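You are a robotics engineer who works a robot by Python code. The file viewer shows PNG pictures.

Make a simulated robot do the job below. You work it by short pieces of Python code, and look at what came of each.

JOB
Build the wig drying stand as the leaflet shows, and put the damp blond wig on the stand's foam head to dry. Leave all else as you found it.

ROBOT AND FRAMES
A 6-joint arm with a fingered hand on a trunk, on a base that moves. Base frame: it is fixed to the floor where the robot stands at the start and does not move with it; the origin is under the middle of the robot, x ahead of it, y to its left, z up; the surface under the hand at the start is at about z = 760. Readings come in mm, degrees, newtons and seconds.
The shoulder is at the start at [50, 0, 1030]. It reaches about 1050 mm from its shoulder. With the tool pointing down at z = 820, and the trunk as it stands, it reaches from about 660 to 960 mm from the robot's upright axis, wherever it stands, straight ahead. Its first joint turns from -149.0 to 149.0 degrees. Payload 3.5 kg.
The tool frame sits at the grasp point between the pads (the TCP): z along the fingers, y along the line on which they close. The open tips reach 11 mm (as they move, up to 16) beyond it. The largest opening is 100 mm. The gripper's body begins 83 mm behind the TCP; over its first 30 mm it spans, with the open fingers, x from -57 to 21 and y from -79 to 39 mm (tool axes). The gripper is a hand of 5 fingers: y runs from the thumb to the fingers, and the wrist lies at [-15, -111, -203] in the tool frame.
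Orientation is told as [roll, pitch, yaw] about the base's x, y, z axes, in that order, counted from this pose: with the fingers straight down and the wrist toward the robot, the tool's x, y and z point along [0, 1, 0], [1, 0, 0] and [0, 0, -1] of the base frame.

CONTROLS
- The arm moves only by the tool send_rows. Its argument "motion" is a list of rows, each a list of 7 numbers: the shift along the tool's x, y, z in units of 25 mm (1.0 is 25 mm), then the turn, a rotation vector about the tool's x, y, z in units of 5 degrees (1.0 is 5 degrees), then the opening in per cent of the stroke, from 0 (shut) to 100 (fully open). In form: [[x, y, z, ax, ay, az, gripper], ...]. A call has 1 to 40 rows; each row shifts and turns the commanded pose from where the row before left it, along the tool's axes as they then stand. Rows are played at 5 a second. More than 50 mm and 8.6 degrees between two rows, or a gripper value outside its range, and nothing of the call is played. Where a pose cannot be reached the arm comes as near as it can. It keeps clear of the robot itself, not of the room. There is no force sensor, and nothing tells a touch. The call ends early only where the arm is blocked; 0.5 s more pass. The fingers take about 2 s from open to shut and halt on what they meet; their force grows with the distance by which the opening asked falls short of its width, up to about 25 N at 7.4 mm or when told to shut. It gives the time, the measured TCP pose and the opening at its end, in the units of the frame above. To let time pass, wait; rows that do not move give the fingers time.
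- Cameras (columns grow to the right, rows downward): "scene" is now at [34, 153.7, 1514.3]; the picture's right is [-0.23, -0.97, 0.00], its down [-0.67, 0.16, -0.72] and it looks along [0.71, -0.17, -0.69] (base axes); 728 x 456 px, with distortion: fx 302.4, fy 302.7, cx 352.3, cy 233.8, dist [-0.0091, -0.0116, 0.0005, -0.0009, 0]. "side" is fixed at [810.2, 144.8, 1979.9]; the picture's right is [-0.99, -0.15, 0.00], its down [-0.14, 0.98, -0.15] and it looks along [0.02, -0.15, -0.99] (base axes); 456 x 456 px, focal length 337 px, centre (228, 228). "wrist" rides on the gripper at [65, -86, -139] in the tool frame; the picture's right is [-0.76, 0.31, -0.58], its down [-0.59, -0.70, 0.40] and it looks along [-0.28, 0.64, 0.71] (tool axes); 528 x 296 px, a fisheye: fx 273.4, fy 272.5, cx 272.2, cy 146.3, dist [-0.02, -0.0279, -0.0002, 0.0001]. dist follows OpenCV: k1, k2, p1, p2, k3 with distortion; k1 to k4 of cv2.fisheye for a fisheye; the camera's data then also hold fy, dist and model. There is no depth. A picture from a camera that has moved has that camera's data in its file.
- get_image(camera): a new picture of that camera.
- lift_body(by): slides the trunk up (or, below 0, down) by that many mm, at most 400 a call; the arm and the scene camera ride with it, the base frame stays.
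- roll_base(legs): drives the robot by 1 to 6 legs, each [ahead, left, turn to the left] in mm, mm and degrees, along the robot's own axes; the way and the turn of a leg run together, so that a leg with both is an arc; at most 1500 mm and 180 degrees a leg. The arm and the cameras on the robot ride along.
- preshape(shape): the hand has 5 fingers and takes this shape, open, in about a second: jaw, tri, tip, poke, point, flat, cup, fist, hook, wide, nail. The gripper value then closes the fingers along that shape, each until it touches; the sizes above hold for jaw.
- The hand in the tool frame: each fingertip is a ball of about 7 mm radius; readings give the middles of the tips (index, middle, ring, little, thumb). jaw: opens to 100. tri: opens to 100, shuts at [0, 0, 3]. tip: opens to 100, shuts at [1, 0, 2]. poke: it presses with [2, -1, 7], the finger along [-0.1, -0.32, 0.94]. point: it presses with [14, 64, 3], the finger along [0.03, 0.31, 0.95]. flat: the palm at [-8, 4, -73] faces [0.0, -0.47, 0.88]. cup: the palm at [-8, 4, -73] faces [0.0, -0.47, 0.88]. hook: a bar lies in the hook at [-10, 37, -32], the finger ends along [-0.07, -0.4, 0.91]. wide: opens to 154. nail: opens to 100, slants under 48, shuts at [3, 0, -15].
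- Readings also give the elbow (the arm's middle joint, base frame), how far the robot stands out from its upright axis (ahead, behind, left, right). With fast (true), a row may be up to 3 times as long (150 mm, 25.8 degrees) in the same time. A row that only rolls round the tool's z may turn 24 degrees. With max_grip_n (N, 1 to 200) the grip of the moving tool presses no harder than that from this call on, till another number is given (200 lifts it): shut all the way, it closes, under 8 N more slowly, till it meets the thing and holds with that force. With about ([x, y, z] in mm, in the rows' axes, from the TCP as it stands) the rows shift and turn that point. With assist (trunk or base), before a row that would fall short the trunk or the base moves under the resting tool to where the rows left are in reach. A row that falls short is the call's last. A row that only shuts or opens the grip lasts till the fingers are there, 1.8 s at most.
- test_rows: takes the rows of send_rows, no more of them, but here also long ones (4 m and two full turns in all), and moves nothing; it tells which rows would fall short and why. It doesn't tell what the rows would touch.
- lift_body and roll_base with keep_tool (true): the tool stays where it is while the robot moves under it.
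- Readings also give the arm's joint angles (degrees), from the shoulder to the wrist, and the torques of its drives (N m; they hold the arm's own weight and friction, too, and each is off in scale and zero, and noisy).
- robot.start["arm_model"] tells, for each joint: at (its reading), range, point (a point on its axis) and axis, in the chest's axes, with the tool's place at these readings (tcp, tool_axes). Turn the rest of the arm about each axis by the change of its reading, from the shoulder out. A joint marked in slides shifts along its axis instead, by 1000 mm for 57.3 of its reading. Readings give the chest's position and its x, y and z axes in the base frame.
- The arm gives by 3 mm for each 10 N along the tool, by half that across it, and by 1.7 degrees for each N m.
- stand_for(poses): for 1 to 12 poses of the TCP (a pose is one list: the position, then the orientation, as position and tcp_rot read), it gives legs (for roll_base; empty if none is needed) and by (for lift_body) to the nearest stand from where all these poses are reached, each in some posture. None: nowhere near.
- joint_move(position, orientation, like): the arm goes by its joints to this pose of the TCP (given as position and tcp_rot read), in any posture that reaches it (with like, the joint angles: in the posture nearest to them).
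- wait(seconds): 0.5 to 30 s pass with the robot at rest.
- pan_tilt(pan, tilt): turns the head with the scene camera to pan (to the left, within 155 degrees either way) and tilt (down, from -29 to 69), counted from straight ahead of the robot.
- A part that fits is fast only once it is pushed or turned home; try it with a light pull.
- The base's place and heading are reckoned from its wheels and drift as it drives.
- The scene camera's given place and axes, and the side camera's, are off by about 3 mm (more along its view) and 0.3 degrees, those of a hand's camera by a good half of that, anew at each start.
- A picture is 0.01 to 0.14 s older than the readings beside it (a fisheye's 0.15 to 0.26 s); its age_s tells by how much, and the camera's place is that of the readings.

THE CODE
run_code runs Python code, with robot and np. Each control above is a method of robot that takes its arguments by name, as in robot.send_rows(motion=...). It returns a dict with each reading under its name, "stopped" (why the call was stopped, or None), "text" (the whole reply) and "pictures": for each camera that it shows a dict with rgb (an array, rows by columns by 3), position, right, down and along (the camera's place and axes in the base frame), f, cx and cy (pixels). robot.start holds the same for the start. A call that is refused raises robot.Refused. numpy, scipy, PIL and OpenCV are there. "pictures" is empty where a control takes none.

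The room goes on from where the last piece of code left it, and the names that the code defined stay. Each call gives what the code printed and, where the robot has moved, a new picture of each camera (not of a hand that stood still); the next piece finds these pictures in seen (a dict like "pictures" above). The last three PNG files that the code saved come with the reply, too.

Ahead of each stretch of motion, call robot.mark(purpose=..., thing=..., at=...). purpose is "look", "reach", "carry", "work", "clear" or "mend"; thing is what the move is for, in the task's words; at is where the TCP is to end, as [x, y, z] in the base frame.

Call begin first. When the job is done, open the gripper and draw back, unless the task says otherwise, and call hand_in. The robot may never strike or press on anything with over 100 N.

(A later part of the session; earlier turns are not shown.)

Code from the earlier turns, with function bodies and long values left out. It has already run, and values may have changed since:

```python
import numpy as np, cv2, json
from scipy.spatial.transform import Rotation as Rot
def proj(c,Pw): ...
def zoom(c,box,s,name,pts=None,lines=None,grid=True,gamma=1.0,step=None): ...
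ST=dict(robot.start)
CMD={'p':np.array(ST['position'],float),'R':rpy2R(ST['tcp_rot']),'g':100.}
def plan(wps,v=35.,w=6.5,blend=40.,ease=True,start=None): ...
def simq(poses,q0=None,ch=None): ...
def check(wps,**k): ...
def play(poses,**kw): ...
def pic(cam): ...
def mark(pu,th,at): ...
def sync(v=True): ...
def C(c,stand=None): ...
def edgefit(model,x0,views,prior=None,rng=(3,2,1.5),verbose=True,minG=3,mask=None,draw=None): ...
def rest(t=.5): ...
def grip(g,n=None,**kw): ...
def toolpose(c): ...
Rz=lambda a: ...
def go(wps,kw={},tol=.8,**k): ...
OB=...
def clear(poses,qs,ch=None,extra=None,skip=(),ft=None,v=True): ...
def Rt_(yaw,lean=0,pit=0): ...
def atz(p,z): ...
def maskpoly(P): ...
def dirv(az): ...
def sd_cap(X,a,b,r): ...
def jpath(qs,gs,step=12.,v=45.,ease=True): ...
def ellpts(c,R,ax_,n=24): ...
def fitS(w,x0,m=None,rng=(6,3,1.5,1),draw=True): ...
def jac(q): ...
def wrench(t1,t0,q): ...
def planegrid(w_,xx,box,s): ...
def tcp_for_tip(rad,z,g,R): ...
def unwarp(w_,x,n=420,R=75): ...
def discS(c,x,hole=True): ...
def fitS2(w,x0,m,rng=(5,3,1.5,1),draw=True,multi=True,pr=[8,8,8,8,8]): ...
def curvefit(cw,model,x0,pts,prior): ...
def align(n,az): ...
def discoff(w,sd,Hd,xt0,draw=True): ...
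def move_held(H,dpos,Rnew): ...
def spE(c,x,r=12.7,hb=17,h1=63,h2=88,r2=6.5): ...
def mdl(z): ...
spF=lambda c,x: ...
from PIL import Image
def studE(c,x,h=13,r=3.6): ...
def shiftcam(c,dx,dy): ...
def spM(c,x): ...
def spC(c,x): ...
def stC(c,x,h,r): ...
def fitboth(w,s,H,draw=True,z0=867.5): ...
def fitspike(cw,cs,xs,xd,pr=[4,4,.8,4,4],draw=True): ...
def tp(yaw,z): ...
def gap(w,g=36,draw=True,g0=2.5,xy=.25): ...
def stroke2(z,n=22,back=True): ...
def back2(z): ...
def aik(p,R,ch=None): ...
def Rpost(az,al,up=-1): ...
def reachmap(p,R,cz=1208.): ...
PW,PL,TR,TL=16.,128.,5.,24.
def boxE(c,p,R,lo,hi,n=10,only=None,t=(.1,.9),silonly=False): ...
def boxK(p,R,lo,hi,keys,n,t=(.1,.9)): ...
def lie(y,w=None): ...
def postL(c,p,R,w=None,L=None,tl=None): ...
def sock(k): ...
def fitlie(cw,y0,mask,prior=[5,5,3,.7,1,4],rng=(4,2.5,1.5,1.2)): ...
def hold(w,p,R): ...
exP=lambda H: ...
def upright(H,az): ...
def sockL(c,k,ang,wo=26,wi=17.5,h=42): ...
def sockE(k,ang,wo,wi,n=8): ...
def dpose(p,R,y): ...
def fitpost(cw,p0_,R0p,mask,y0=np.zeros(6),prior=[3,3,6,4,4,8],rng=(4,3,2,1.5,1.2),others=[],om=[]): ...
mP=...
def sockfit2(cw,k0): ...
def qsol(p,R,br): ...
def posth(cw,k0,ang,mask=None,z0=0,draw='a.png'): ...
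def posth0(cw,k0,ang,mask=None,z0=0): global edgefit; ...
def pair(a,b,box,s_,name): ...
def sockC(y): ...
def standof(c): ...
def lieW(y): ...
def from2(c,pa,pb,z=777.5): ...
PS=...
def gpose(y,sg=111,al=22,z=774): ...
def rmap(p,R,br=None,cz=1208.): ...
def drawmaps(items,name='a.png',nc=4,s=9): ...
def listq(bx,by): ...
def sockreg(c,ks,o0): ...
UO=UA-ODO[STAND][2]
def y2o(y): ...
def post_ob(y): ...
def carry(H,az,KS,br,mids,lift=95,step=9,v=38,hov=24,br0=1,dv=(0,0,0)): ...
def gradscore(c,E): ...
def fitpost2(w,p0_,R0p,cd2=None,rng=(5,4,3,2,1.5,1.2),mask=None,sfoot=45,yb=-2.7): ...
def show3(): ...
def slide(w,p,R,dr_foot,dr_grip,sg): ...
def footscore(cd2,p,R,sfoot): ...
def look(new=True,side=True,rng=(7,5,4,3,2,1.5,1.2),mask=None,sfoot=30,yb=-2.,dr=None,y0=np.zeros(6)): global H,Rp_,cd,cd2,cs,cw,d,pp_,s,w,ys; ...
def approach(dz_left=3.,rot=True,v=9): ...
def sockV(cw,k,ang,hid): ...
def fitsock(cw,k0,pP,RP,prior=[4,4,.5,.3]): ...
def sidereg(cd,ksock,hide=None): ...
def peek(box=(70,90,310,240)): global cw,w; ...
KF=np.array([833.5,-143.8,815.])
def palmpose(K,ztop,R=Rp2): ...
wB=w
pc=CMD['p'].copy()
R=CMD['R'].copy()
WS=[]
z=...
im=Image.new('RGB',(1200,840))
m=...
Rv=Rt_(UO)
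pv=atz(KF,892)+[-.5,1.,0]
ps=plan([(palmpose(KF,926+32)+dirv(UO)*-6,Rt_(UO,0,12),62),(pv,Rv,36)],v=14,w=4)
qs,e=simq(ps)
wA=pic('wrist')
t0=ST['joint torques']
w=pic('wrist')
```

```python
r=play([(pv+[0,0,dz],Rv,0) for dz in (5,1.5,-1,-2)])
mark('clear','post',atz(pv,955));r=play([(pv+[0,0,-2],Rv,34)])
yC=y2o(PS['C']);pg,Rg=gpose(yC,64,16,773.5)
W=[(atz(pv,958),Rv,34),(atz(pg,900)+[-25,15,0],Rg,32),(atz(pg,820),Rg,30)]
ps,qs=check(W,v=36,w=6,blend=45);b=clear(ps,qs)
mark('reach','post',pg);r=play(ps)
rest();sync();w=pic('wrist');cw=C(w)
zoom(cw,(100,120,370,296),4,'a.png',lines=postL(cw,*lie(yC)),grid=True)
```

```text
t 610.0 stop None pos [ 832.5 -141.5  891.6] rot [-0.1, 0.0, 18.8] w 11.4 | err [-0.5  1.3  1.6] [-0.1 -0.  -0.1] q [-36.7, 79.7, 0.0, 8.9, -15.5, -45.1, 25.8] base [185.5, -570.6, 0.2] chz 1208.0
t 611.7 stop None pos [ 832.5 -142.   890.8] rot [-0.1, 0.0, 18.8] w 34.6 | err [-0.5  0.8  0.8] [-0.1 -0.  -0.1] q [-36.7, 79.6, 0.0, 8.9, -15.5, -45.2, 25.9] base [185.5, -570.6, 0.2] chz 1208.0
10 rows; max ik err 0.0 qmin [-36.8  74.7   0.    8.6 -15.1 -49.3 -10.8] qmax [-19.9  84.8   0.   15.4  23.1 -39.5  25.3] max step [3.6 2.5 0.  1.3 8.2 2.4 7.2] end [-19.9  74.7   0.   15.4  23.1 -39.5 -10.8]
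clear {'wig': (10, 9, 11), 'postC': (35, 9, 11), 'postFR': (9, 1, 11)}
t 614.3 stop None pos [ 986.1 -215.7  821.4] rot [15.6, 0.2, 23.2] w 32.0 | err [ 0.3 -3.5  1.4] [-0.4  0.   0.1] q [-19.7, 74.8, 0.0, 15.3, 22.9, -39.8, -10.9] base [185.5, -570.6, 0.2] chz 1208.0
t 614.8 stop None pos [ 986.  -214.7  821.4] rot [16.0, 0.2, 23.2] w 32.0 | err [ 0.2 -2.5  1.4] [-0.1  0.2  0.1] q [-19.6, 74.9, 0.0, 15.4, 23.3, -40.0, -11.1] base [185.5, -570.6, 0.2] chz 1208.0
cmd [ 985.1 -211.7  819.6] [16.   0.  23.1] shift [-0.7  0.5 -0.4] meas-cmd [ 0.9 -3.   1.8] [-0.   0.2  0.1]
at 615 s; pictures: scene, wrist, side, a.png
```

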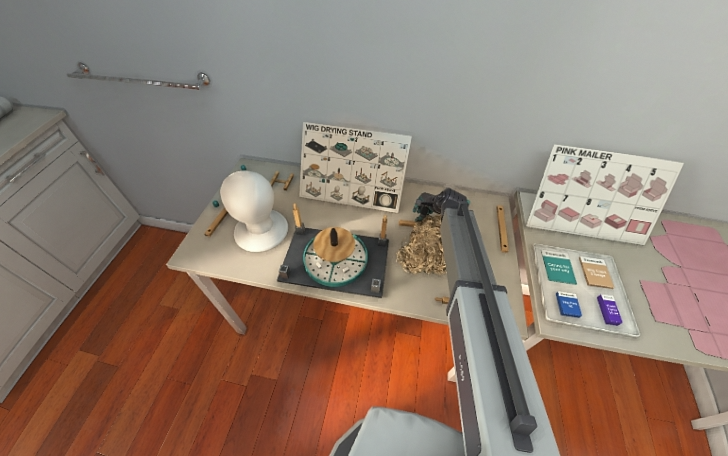

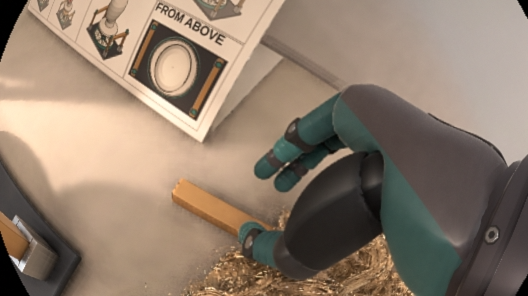

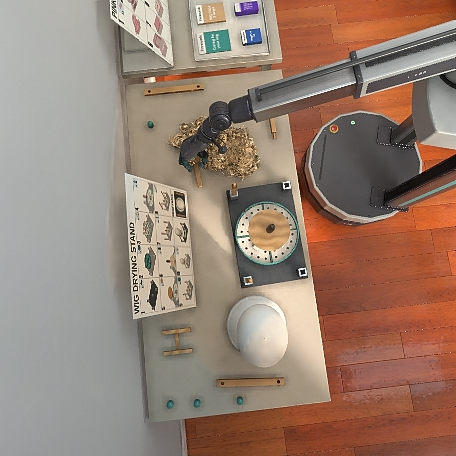

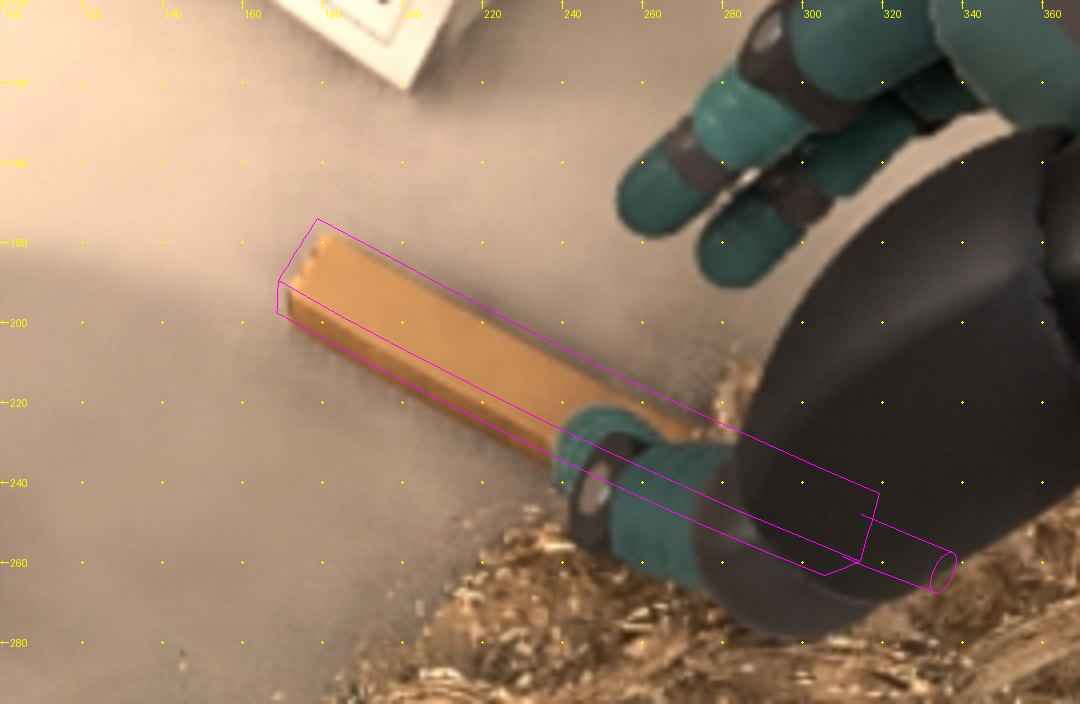

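```python
m=maskpoly([(234,226),(242,218),(256,218),(266,226),(272,215),(286,190),(400,190),(400,296),(230,296)])
y=fitlie(cw,yC,m,prior=[5,5,3,.02,.01,.01],rng=(6,4,2.5,1.5,1.2));yC=list(y[:4]);print(toolpose(w)[0])
err=np.array(ST['position'])-CMD['p'];pt=toolpose(w)[0]
pg,Rg=gpose(yC,61,16,771)
pgc=pg+(np.array(ST['position'])-pt)*[.5,.5,0]-err*[.6,.6,0];print(pg,pgc)
r=go([(atz(pgc,795),Rg,28),(pgc,Rg,27)],v=11);print(ST['fingertips'])
grip(0,12)
w=pic('wrist');cw=C(w);print(toolpose(w)[0])
mC=maskpoly([(244,180),(262,160),(330,100),(400,190),(400,296),(236,296),(242,212),(252,203),(270,208),(270,198),(250,195)])
y=fitlie(cw,yC,mC,prior=[5,5,3,.02,.01,.01],rng=(6,4,2.5,1.5,1.2))
H=hold(w,*lie(y[:4]));print(H[0],H[0]+H[1][:,2]*61)
zoom(cw,(100,100,370,280),4,'a.png',lines=postL(cw,*lie(y[:4])),grid=True)
```

```text
fit [960.5, -156.29, 291.12, 761.5, 16.0, 128.0] sd [0.13, 0.13, 0.19, 0.02, 0.01, 0.01] n 52 med px 0.17
[ 985.  -213.4  822.2]
[ 982.5 -213.2  771. ] [ 982.5 -212.1  771. ]
t 616.2 stop None pos [ 984.7 -210.8  774.3] rot [15.8, -0.1, 21.2] w 27.9 | err [2.2 1.3 3.3] [-0.2 -0.2  0.1] q [-20.2, 71.2, 0.0, 16.0, 23.1, -35.5, -9.9] base [185.5, -570.6, 0.2] chz 1208.2
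[[9.1, 20.6, 4.4], [-8.8, 20.5, 3.3], [-23.5, -17.0, -40.5], [-32.3, -15.8, -49.6], [-0.2, -21.4, 2.7]]
t 617.5 stop None pos [ 985.3 -211.1  774.7] rot [15.8, -0.3, 21.2] w 14.7 | err [2.8 1.  3.7] [-0.1 -0.4  0.1] q [-20.2, 71.3, 0.0, 16.0, 23.0, -35.2, -10.0] base [185.5, -570.6, 0.2] chz 1208.1
tips [[9.6, 15.3, 4.3], [-7.8, 12.1, 5.5], [-23.5, -17.0, -40.5], [-32.3, -15.8, -49.6], [-0.3, -16.9, 3.3]]
[ 984.4 -211.8  774.4]
fit [959.1, -160.03, 292.46, 761.5, 16.0, 128.0] sd [0.18, 0.13, 0.35, 0.02, 0.01, 0.01] n 35 med px 0.24
[53.9 -4.8 20.4] [-4.8 -3.5  3.7]
at 618 s; pictures: scene, wrist, side, a.png
```

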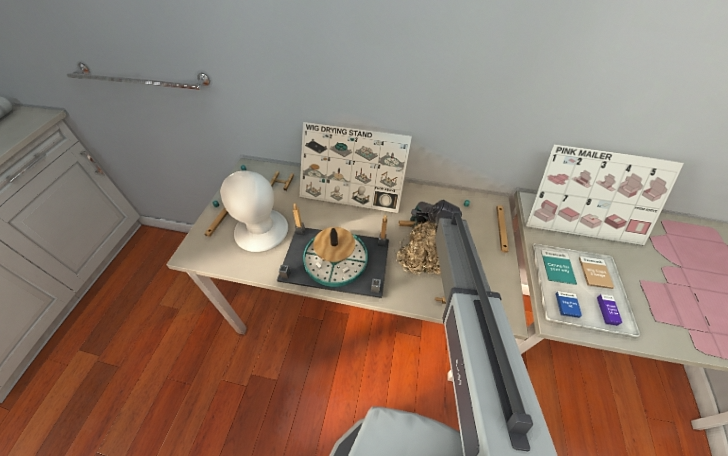

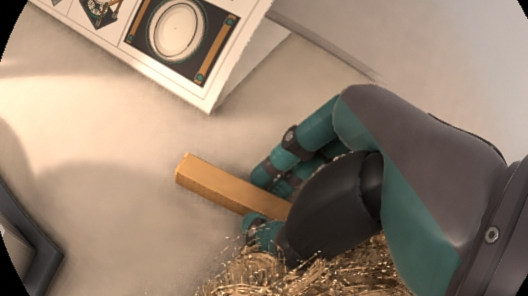

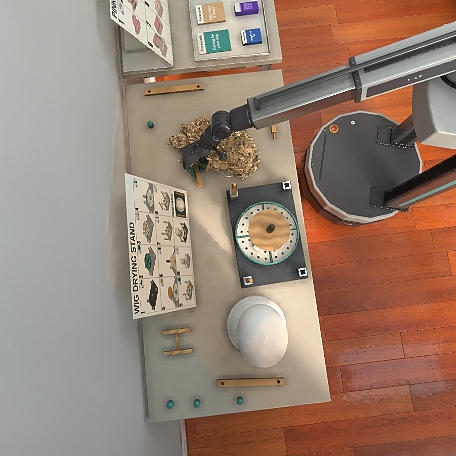

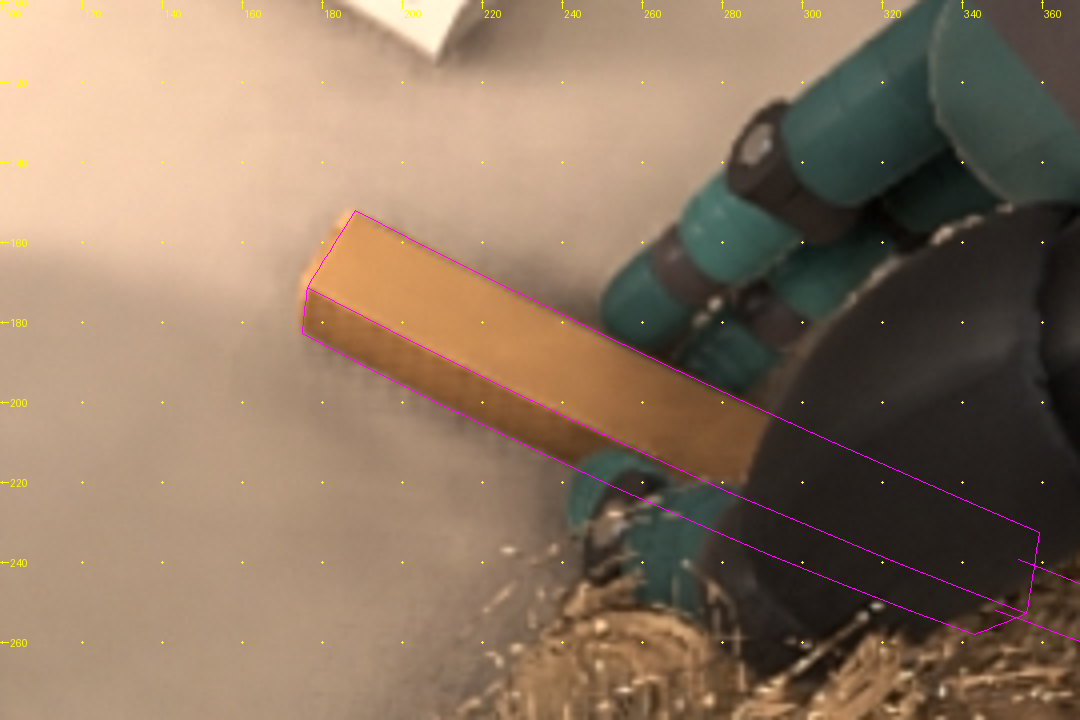

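```python
OB.pop('postC',None)
p=CMD['p'].copy();e_=-dirv(y[2])
W=[(p+e_*25+[0,0,8],Rg,0),(p+e_*62+[0,0,18]-dirv(UO)*6,Rg,0),(p+e_*68+[0,0,75]-dirv(UO)*15,Rg,0)]
ps,qs=check(W,v=14,blend=25);b=clear(ps,qs,extra=exP(H))
mark('carry','post',sock('NR')+[0,0,25])
r=play(ps);peek((100,90,340,240));print(ST['fingertips'])
```

```text
11 rows; max ik err 0.0 qmin [-25.9  71.1   0.   13.9  15.4 -38.4  -8.9] qmax [-20.8  76.3   0.   15.8  22.5 -34.8   1.7] max step [1.  0.9 0.  0.3 1.1 0.9 1.7] end [-25.9  76.3   0.   13.9  15.4 -38.4   1.7]
clear {'leaflet': (42, 3, 12), 'table': (-4, 0, 45), 'wig': (-44, 0, 45), 'postFR': (15, 5, 9)}
t 620.1 stop None pos [ 942.2 -154.5  846.9] rot [15.9, 0.2, 21.2] w 12.1 | err [-0.1 -0.4  0.9] [-0.2  0.2  0.1] q [-25.8, 76.4, 0.0, 14.0, 15.6, -38.8, 1.4] base [185.5, -570.6, 0.2] chz 1208.0
[[7.8, 13.6, 3.5], [-9.2, 12.0, 5.0], [-23.2, -18.1, -55.0], [-32.3, -17.2, -62.2], [1.5, -13.2, 2.7]]
at 620 s; pictures: scene, wrist, side, a.png
```

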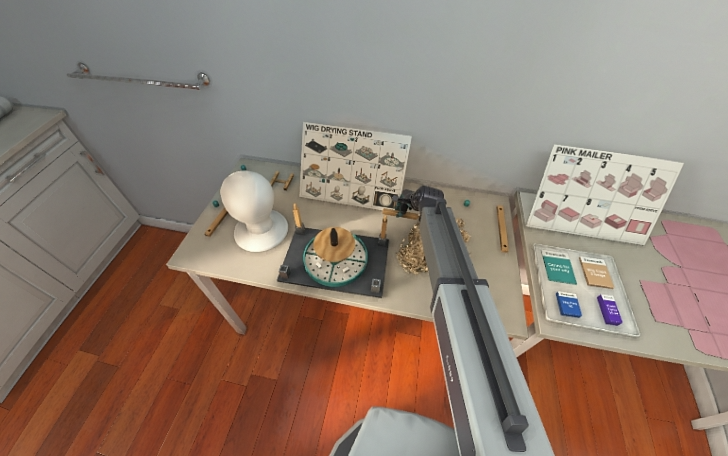

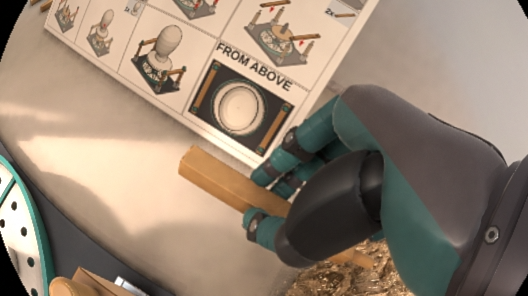

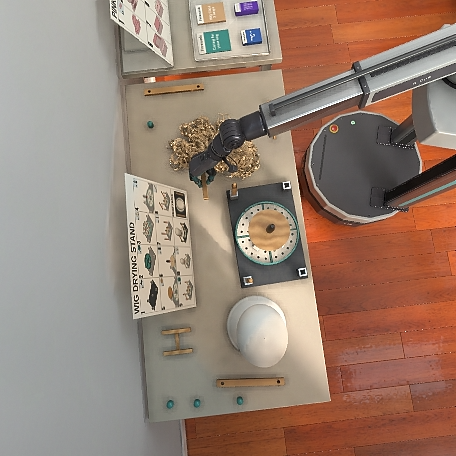

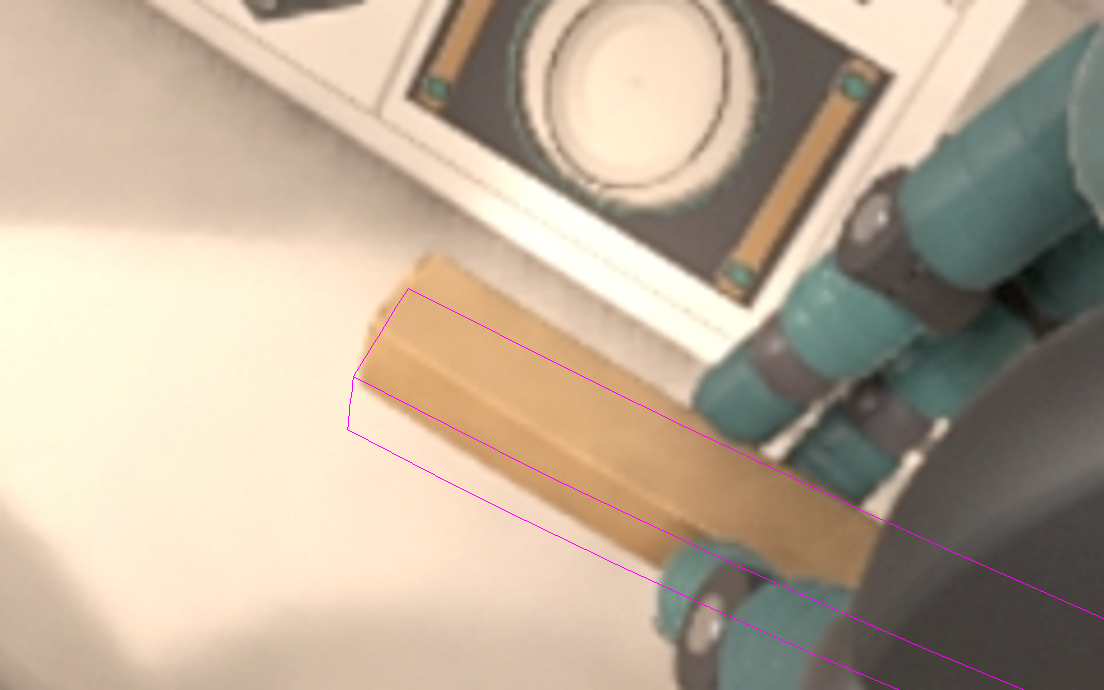

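```python
def refit(w,H,y0=np.zeros(6),mask=None,sg=57,rng=(9,7,5,3,2,1.5,1.2),yb=-2.):
    cw=C(w);pt,Rt=toolpose(w);p0,R0p=pt+Rt@H[0],Rt@H[1];g0=p0+R0p[:,2]*sg
    keys=[k for k,e in boxE(cw,p0,R0p,[-8,-8,0],[8,8,PL]) if not(k[0]<2 and (k[2] if k[0]==0 else k[1])==1)]
    ft=np.array(w['st']['fingertips']);ym=((ft[0,1]+ft[1,1])/2-6.5+ft[4,1]+7.5)/2+yb;g0=g0+Rt[:,1]*(ym-Rt[:,1]@(g0-pt))
    def PP(y):
        D=Rt@Rot.from_rotvec(np.radians(y[2:5])).as_matrix()@Rt.T;return g0+Rt@[y[0],0,y[1]]-D@R0p[:,2]*sg,D@R0p
    y=edgefit(lambda y:[[(e,0) for e in boxK(*PP(y),[-8,-8,0],[8,8,sg+25],keys,[8,8,24],(.1,.9))]],np.array(y0[:5],float),[cw],prior=[4,3,5,3,5],rng=rng,mask=[mP if mask is None else mask],minG=2)
    p,R=PP(y);return hold(w,p,R)
H=refit(w,H,[0,0,0,0,5.]);print(H[0],H[1].round(2))
pt,Rt=toolpose(w);zoom(cw,(150,110,400,290),4.4,'a.png',lines=postL(cw,pt+Rt@H[0],Rt@H[1]),grid=False,gamma=.9)
AZ=UO-90;KS=atz(sock('NR'),814.7)
Rb=upright(H,AZ);pb=KS+[0,0,22]-Rb@H[0];print(aik(pb,Rb))
ps,qs=carry(H,AZ,KS,1,[[-42,82,0,7,-30,-62,18]],lift=130,hov=22,dv=(5,-8,0))
for (p,R,g),q in zip(ps,qs):print(p.round(0),(p+R@H[0]).round(0),q.round(0))
```

```text
fit [1.13, 1.12, -0.22, 3.12, 4.23] sd [0.11, 0.22, 0.31, 1.01, 0.54] n 58 med px 0.17
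[55.7  1.2 18.5] [[ 0.2  0.1 -1. ]
 [ 0.  -1.  -0.1]
 [-1.  -0.  -0.2]]
[(array([ -63.9,   66.8,    0. ,    8.5,  103.7,   91.6, -150.4]), np.float64(21.561074107626297)), (array([-63.9,  66.8,   0. ,   8.5, -76.3, -91.6,  29.6]), np.float64(23.403708251901747))]
[array([-26.,  76.,   0.,  14.,  15., -38.,   2.]), array([-26.,  78.,   0.,  14.,  15., -40.,   2.]), array([-25.,  87.,   0.,  13.,  13., -49.,   4.]), array([-42,  82,   0,   7, -30, -62,  18]), array([-64.,  71.,   0.,   8., -76., -93.,  26.]), array([-64.,  67.,   0.,   8., -76., -92.,  30.])]
clear {'sockets': (14, 17, 35), 'wig': (11, 0, 44), 'disc': (31, 17, 0), 'postFR': (-3, 6, 36)}
18 every row is in reach
fingertips at the last pose, as now be
[ 943. -155.  856.] [ 923. -100.  853.] [-26.  77.   0.  14.  15. -39.   2.]
[ 945. -156.  878.] [ 925. -101.  875.] [-26.  79.   0.  14.  15. -41.   2.]
[ 951. -156.  924.] [ 931. -101.  922.] [-25.  82.   0.  13.  14. -44.   3.]
[ 953. -158.  967.] [ 933. -103.  965.] [-25.  86.   0.  13.  14. -47.   4.]
[ 941. -164.  973.] [ 921. -109.  970.] [-25.  87.   0.  13.  13. -50.   5.]
[ 909. -170.  959.] [ 888. -115.  952.] [-27.  86.   0.  12.   7. -52.   7.]
[ 865. -175.  942.] [ 843. -123.  927.] [-31.  85.   0.  10.  -2. -54.  10.]
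[ 823. -184.  928.] [ 800. -136.  903.] [-35.  84.   0.   8. -12. -57.  13.]
[ 790. -192.  920.] [ 766. -150.  887.] [-39.  83.   0.   7. -23. -60.  16.]
[ 770. -195.  915.] [ 747. -159.  875.] [-43.  82.   0.   7. -32. -63.  18.]
[ 751. -197.  916.] [ 730. -168.  869.] [-47.  80.   0.   7. -41. -68.  20.]
[ 729. -199.  924.] [ 711. -180.  871.] [-52.  79.   0.   7. -51. -74.  21.]
[ 706. -198.  938.] [ 693. -188.  881.] [-56.  77.   0.   7. -60. -81.  22.]
[ 683. -195.  951.] [ 676. -194.  892.] [-60.  75.   0.   7. -69. -87.  23.]
[ 663. -193.  954.] [ 662. -197.  896.] [-63.  73.   0.   7. -74. -91.  24.]
[ 653. -196.  941.] [ 653. -202.  883.] [-64.  71.   0.   8. -76. -93.  26.]
[ 652. -197.  914.] [ 653. -204.  856.] [-64.  68.   0.   8. -76. -92.  28.]
[ 653. -196.  896.] [ 653. -202.  837.] [-64.  67.   0.   8. -76. -92.  30.]
at 620 s; pictures: scene, wrist, side, a.png
```

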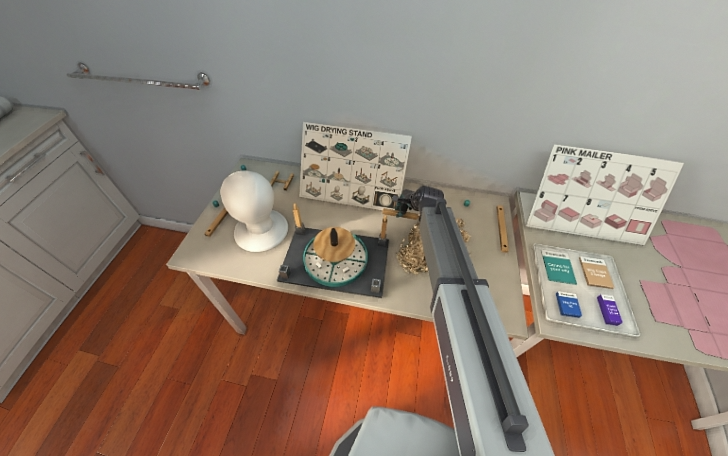

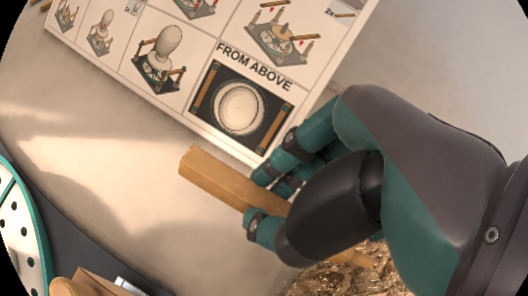

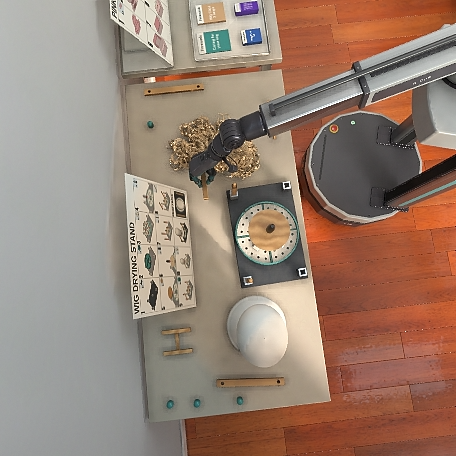

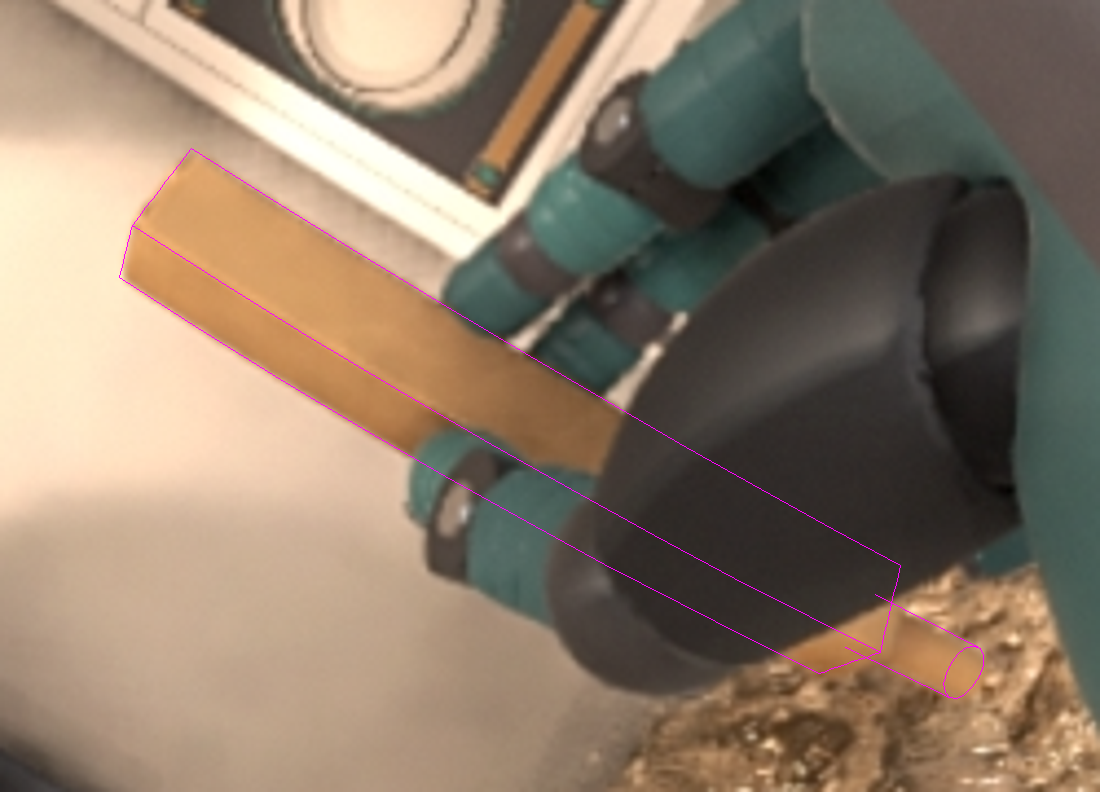

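```python
ps,qs=carry(H,AZ,KS,1,[[-40,88,0,7.5,-25,-64,15]],lift=125,hov=22,dv=(5,-12,0))
for (p,R,g),q in list(zip(ps,qs))[3::2]:print(p.round(0),(p+R@H[0]).round(0),q.round(0))
b=clear(ps,qs,extra=exP(H),v=False);print(b['postFR'],b['disc'],b['spike'])
```

```text
[array([-26.,  76.,   0.,  14.,  15., -38.,   2.]), array([-26.,  78.,   0.,  14.,  15., -40.,   2.]), array([-25.,  86.,   0.,  13.,  14., -48.,   4.]), array([-40.,  88.,   0.,   8., -25., -64.,  15.]), array([-64.,  71.,   0.,   8., -76., -93.,  26.]), array([-64.,  67.,   0.,   8., -76., -92.,  30.])]
clear {'sockets': (14, 17, 35), 'wig': (11, 0, 44), 'disc': (31, 17, 0), 'postFR': (12, 6, 36)}
18 every row is in reach
fingertips at the last pose, as now be
[ 953. -162.  960.] [ 933. -107.  958.] [-25.  85.   0.  13.  14. -46.   3.]
[ 905. -172.  971.] [ 884. -118.  962.] [-27.  87.   0.  11.   7. -53.   6.]
[ 824. -182.  970.] [ 800. -135.  944.] [-36.  88.   0.   8. -14. -60.  12.]
[ 783. -185.  979.] [ 761. -148.  938.] [-43.  88.   0.   8. -33. -68.  17.]
[ 735. -187.  977.] [ 720. -168.  923.] [-52.  83.   0.   8. -52. -78.  19.]
[ 684. -187.  972.] [ 679. -185.  913.] [-60.  77.   0.   8. -69. -88.  22.]
[ 653. -196.  941.] [ 653. -202.  882.] [-64.  71.   0.   8. -76. -93.  26.]
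[ 653. -196.  896.] [ 653. -202.  837.] [-64.  67.   0.   8. -76. -92.  30.]
(12, 6, 36) (31, 17, 0) (68, 14, 0)
at 620 s; pictures: scene, wrist, side
```

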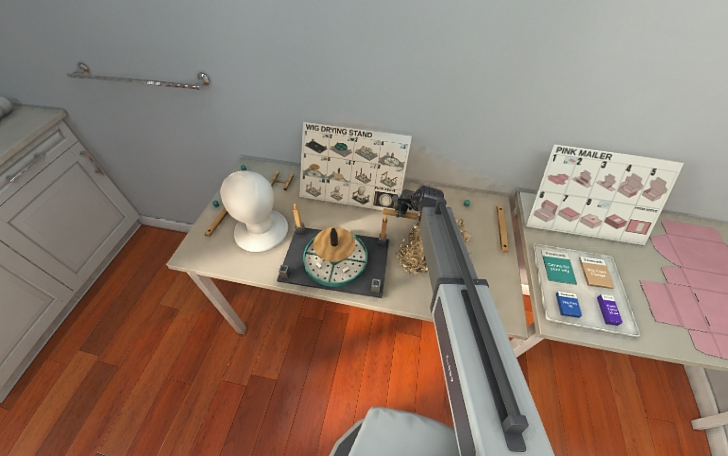

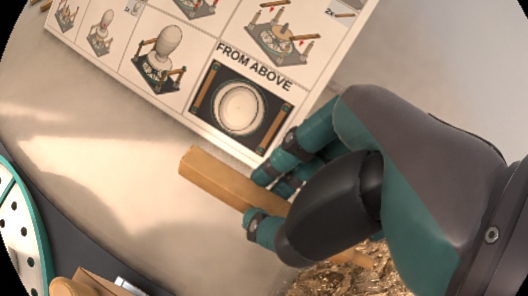

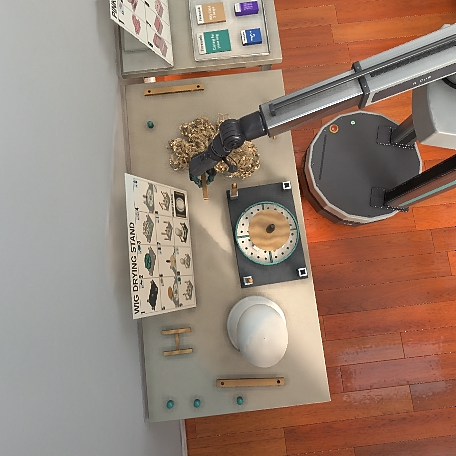

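```python
import inspect
ps,qs=carry(H,AZ,KS,1,[[-40,90,0,7.5,-25,-64,15]],lift=145,hov=22,dv=(5,-12,0))
for (p,R,g),q in zip(ps,qs):print(p.round(),(p+R@H[0]).round(),np.round(q))
```

```text
[array([-26.,  76.,   0.,  14.,  15., -38.,   2.]), array([-26.,  78.,   0.,  14.,  15., -40.,   2.]), array([-25.,  88.,   0.,  13.,  13., -50.,   4.]), array([-40.,  90.,   0.,   8., -25., -64.,  15.]), array([-64.,  71.,   0.,   8., -76., -93.,  26.]), array([-64.,  67.,   0.,   8., -76., -92.,  30.])]
clear {'sockets': (14, 17, 35), 'wig': (11, 0, 44), 'disc': (31, 17, 0), 'postFR': (31, 7, 35)}
18 every row is in reach
fingertips at the last pose, as now be
[ 943. -156.  856.] [ 923. -100.  854.] [-26.  77.   0.  14.  15. -39.   2.]
[ 945. -158.  878.] [ 925. -103.  876.] [-26.  79.   0.  14.  15. -41.   2.]
[ 951. -159.  922.] [ 931. -104.  919.] [-25.  82.   0.  13.  15. -44.   3.]
[ 954. -161.  967.] [ 934. -106.  965.] [-25.  86.   0.  13.  14. -47.   3.]
[ 948. -166.  991.] [ 928. -111.  988.] [-25.  88.   0.  13.  13. -50.   4.]
[ 921. -170.  993.] [ 900. -116.  987.] [-26.  89.   0.  12.   9. -53.   6.]
[ 879. -173.  992.] [ 857. -121.  978.] [-30.  89.   0.  10.  -0. -56.   9.]
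[ 838. -178.  993.] [ 815. -129.  969.] [-34.  90.   0.   9. -11. -59.  12.]
[ 809. -181.  998.] [ 787. -137.  966.] [-39.  90.   0.   8. -22. -63.  14.]
[ 792. -179. 1002.] [ 772. -141.  963.] [-43.  90.   0.   8. -31. -67.  16.]
[ 769. -180.  998.] [ 751. -149.  951.] [-47.  88.   0.   8. -41. -72.  18.]
[ 743. -181.  992.] [ 728. -160.  939.] [-52.  85.   0.   8. -51. -77.  19.]
[ 715. -183.  986.] [ 704. -171.  929.] [-56.  82.   0.   8. -60. -83.  21.]
[ 688. -184.  978.] [ 682. -181.  920.] [-60.  78.   0.   8. -69. -88.  22.]
[ 666. -188.  965.] [ 664. -191.  906.] [-63.  74.   0.   8. -74. -91.  24.]
[ 653. -196.  942.] [ 654. -202.  883.] [-64.  71.   0.   8. -76. -93.  26.]
[ 652. -198.  914.] [ 653. -204.  856.] [-64.  68.   0.   8. -76. -92.  28.]
[ 653. -196.  896.] [ 653. -202.  837.] [-64.  67.   0.   8. -76. -92.  30.]
at 620 s; pictures: scene, wrist, side
```

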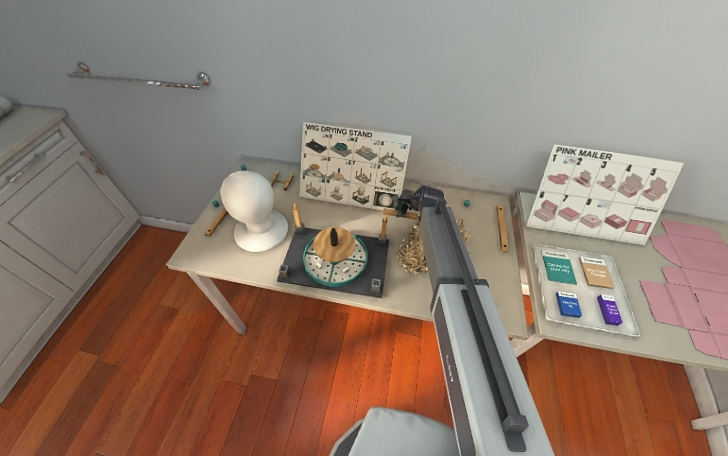

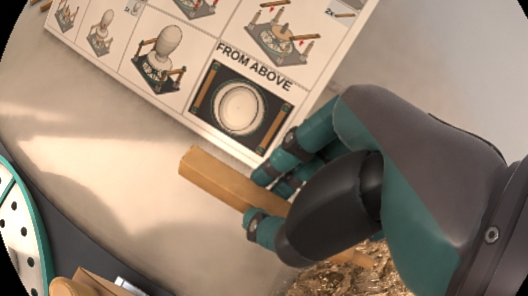

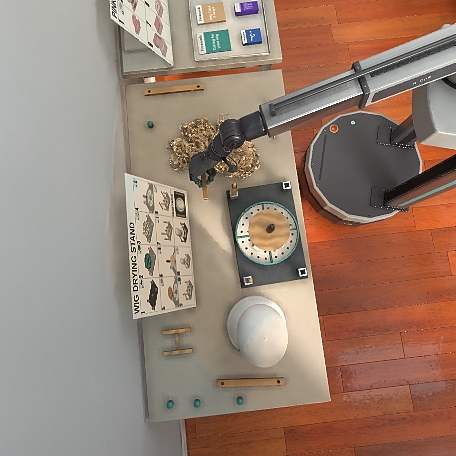

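```python
mark('carry','post',ps[-1][0]+[0,0,-55])
r=play(ps,fast=True)
w=pic('wrist');s=pic('scene');d=pic('side')
print(ST['fingertips'])
```

```text
t 624.2 stop None pos [ 654.8 -197.1  895.6] rot [-77.4, 2.6, 20.2] w 11.4 | err [ 1.8 -0.8 -0.1] [-0.1 -0.4  0.2] q [-63.5, 66.7, 0.0, 8.5, -76.6, -91.1, 29.6] base [185.5, -570.6, 0.2] chz 1208.0
[[7.6, 13.9, 4.5], [-8.8, 12.1, 4.8], [-23.2, -18.1, -55.0], [-32.3, -17.2, -62.2], [0.0, -12.5, 2.3]]
at 624 s; pictures: scene, wrist, side
```

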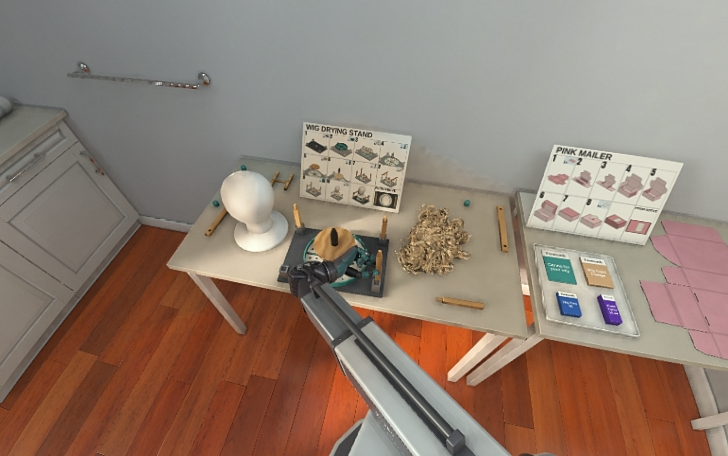

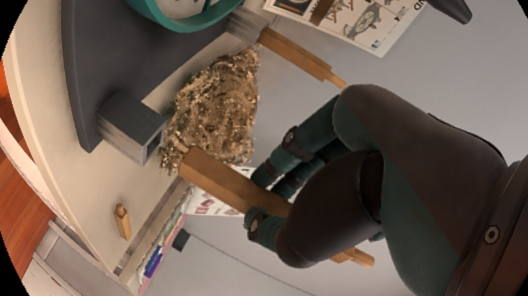

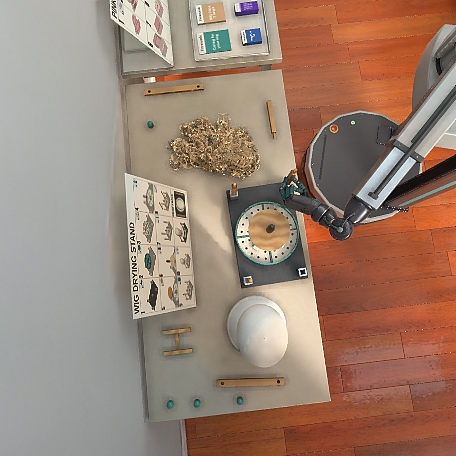

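```python
H1=refit(w,H,sg=57);print(H1[0],H[0])
```

```text
fit [0.36, 0.88, 2.52, -2.71, 1.84] sd [0.16, 0.21, 0.32, 0.94, 0.53] n 51 med px 0.11
[55.3  2.8 22.2] [55.7  1.2 18.5]
at 624 s; pictures: none, as the robot has not moved
```

```python
H=H1
cw=C(w);cs=C(s);cd=C(d);pt,Rt=toolpose(w)
p,R=pt+Rt@H[0],Rt@H[1]
ys=fitsock(cw,KS,p,R)
tl=lambda R:np.degrees(Rot.from_matrix(R@Rz(AZ+180).T).as_rotvec()).round(1)
print(ys,KS,(p-ys[:3]).round(1),tl(R))
pp_,Rp_=p,R
L=lambda c:postL(c,pp_,Rp_)+sockL(c,ys[:3],ys[3],26.7,16.4)
zoom(cw,(90,80,300,240),5,'a.png',lines=L(cw),grid=False,gamma=.7)
q=proj(cs,ys[:3]+[0,0,50])[0].round()
i1=zoom(cs,(q[0]-22,q[1]-28,q[0]+22,q[1]+28),13,None,lines=L(cs),grid=False,gamma=.7);i2=zoom(cs,(q[0]-22,q[1]-28,q[0]+22,q[1]+28),13,None,grid=False,gamma=.7)
im=Image.new('RGB',(i1.width*2,i1.height));im.paste(i1,(0,0));im.paste(i2,(i1.width,0));im.save('b.png')
cd2=sidereg(cd,ys[:3])
q=proj(cd,ys[:3]+[0,0,60])[0].round();i1=zoom(cd2,(q[0]-16,q[1]-16,q[0]+16,q[1]+16),18,None,lines=L(cd2),grid=False,gamma=.7);i2=zoom(cd,(q[0]-16,q[1]-16,q[0]+16,q[1]+16),18,None,grid=False,gamma=.7)
im=Image.new('RGB',(1152,576));im.paste(i1,(0,0));im.paste(i2,(576,0));im.save('c.png')
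print(cw['position'],cs['position'])
```

```text
fit [651.31, -200.91] sd [0.1, 0.09] n 93 med px 0.22
[ 651.3 -200.9  814.7   18.9] [ 653.3 -202.9  814.7] [ 7.6 -3.5 21.4] [-2.3 -2.3 -2.5]
[523.8 -85.5 865.1] [ 198.9 -363.  1682.4]
at 624 s; pictures: a.png, b.png, c.png
```

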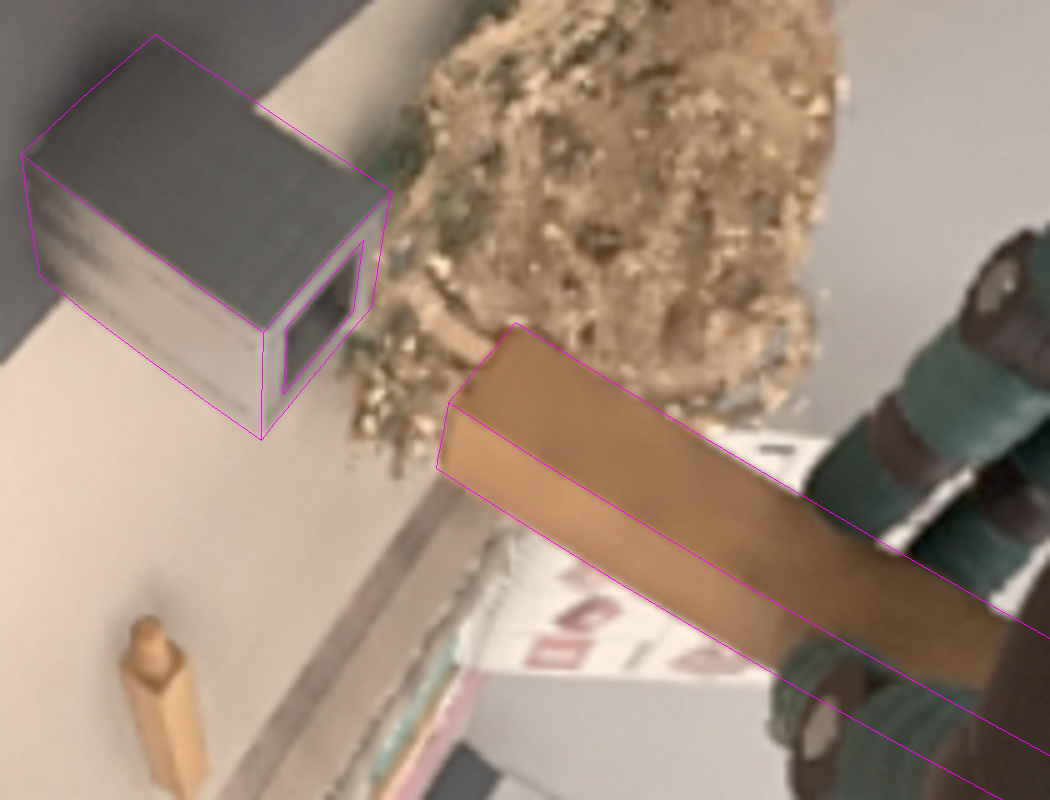

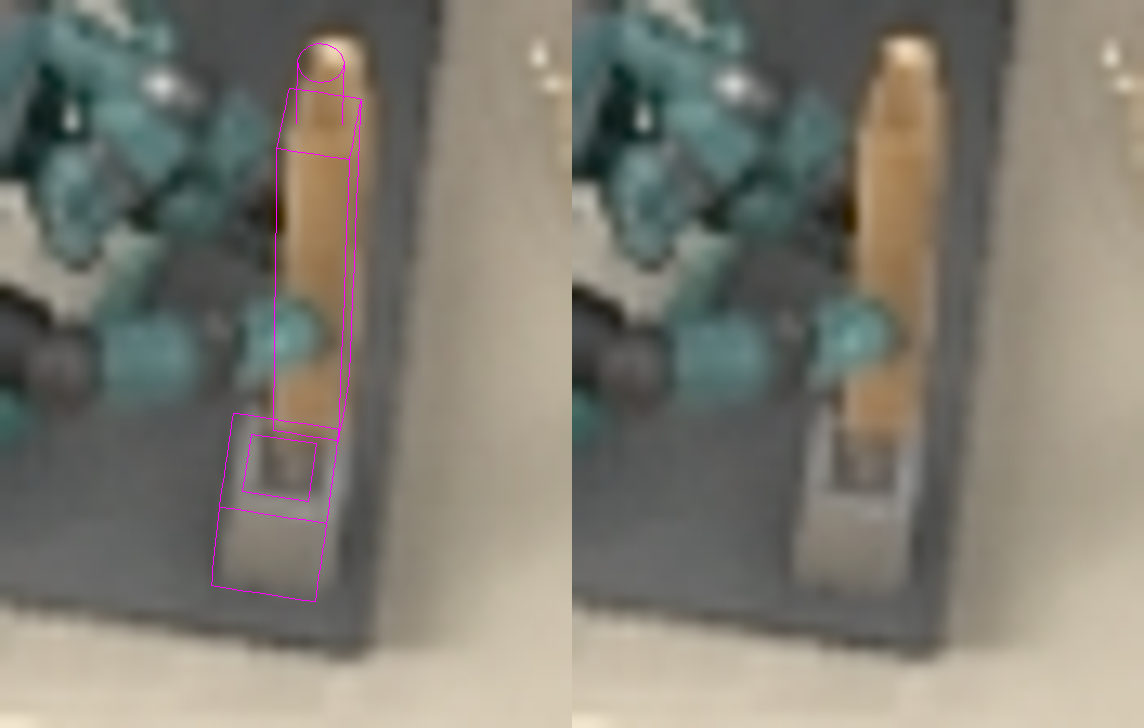

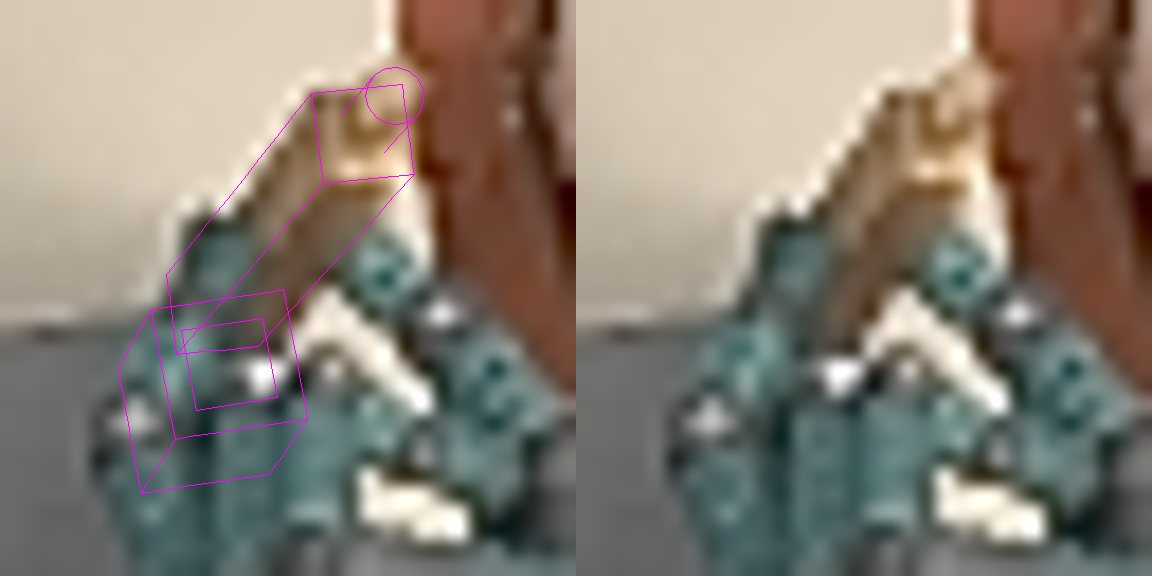

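```python
def shiftcam(c,du,dv):
    d=dict(c);d['cx']=c['cx']+du;d['cy']=c['cy']+dv;return d
def jfit(w,s,H,useS=True,s0=(1.,-.5),rng=(2.5,2,1.5,1.2),sfoot=45,depth=0):
    global cw,cs,pp_,Rp_,ys
    cw=C(w);cs=C(s);pt,Rt=toolpose(w);p0,R0=pt+Rt@H[0],Rt@H[1]
    k0=fitsock(cw,KS,p0,R0)
    kw=[k for k,e in boxE(cw,p0,R0,[-8,-8,0],[8,8,PL]) if not(k[0]<2 and (k[2] if k[0]==0 else k[1])==1)]
    ks=[k for k,e in boxE(cs,p0,R0,[-8,-8,0],[8,8,PL],silonly=True)]
    Rk=Rz(UO);kks=[k for k,e in boxE(cs,k0[:3],Rk,[-13.35,-13.35,-42],[13.35,13.35,0],silonly=True)]
    kkw=[k for k,e in boxE(cw,k0[:3],Rk,[-13.35,-13.35,-42],[13.35,13.35,0])]
    rs=np.linalg.norm(k0[:3]-cs['position'])/cs['f']
    def M(y):
        p,R=dpose(p0,R0,y[:6]);k=k0[:3]+[y[6],y[7],0];off=(np.array(cs['right'])*y[8]+np.array(cs['down'])*y[9])*rs
        Ew=boxK(p,R,[-8,-8,depth],[8,8,sfoot+35],[k_ for k_ in kw if depth==0 or k_[0]==2],[8,8,24],(.1,.9))+[e for e in boxK(k,Rk,[-13.35,-13.35,-42],[13.35,13.35,0],kkw,[8,8,8],(.15,.85))]
        Es=boxK(p+off,R,[-8,-8,0],[8,8,PL],[k_ for k_ in ks if k_[0]==2],[3,3,16],(.08,.92))+boxK(k+off,Rk,[-13.35,-13.35,-42],[13.35,13.35,0],[k_ for k_ in kks if k_[0]==2],[4,4,6],(.15,.85))
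        return [[(e,0) for e in Ew],[(e,0) for e in Es]]
    y=edgefit(M,np.r_[np.zeros(8),s0],[cw,cs],prior=[2,2,2,2,2,3,2,2,2,2],rng=rng,mask=[mP,None],minG=2)
    pp_,Rp_=dpose(p0,R0,y[:6]);ys=np.r_[k0[:3]+[y[6],y[7],0],UO]
    print('foot-socket',(pp_-ys[:3]).round(1),'tilt',tl(Rp_));return hold(w,pp_,Rp_),y
H2,y=jfit(w,s,H);print(H2[0])
```

```text
fit [651.31, -200.91] sd [0.1, 0.09] n 93 med px 0.22
fit [1.08, -1.01, 0.03, 0.67, 0.73, -0.17, 1.11, -1.11, 0.15, 2.22] sd [0.62, 0.52, 0.14, 0.28, 0.35, 0.32, 0.13, 0.15, 0.32, 2.68] n 141 med px 0.16
foot-socket [ 6.2 -2.1 21.3] tilt [-1.6 -1.6 -2.7]
[55.4  2.6 21.8]
at 624 s; pictures: none, as the robot has not moved
```

```python
H=H2
r=approach(4)
w=pic('wrist');s=pic('scene');d=pic('side')
H2,y=jfit(w,s,H,s0=(.2,1));print(H2[0],ST['fingertips'])
def show4():
    L=lambda c:postL(c,pp_,Rp_)+sockL(c,ys[:3],ys[3],26.7,16.4)
    q=proj(cw,ys[:3])[0].round();i1=zoom(cw,(q[0]-30,q[1]-35,q[0]+40,q[1]+35),9,None,lines=L(cw),grid=False,gamma=.7);i2=zoom(cw,(q[0]-30,q[1]-35,q[0]+40,q[1]+35),9,None,grid=False,gamma=.7)
    im=Image.new('RGB',(i1.width*2,i1.height));im.paste(i1,(0,0));im.paste(i2,(i1.width,0));im.save('a.png')
    q=proj(cs,ys[:3]+[0,0,40])[0].round();c2=shiftcam(cs,y[8],0)
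    i1=zoom(c2,(q[0]-18,q[1]-24,q[0]+18,q[1]+24),14,None,lines=L(c2),grid=False,gamma=.7);i2=zoom(cs,(q[0]-18,q[1]-24,q[0]+18,q[1]+24),14,None,grid=False,gamma=.7)
    im=Image.new('RGB',(i1.width*2,i1.height));im.paste(i1,(0,0));im.paste(i2,(i1.width,0));im.save('b.png')
show4()
```

```text
t 625.5 stop None pos [ 648.5 -194.4  879.4] rot [-75.2, 3.6, 22.8] w 10.3 | err [0.4 1.6 0.8] [-0.  -0.2 -0.1] q [-64.1, 65.7, 0.0, 8.0, -75.4, -88.1, 30.8] base [185.5, -570.6, 0.2] chz 1208.0
fit [653.4, -202.28] sd [0.14, 0.14] n 82 med px 0.26
fit [1.81, -0.52, -0.94, -0.22, 1.96, -0.21, 0.47, -0.44, -0.28, 2.03] sd [0.51, 0.39, 0.17, 0.27, 0.39, 0.34, 0.17, 0.16, 0.27, 1.96] n 134 med px 0.15
foot-socket [-5.   1.6  4.3] tilt [-0.2  1.9 -0.5]
[56.4  0.5 22.2] [[7.5, 13.1, 3.1], [-8.9, 12.2, 4.5], [-23.2, -18.1, -55.0], [-32.3, -17.2, -62.2], [-0.2, -13.5, 2.6]]
at 625 s; pictures: scene, wrist, side, a.png, b.png
```

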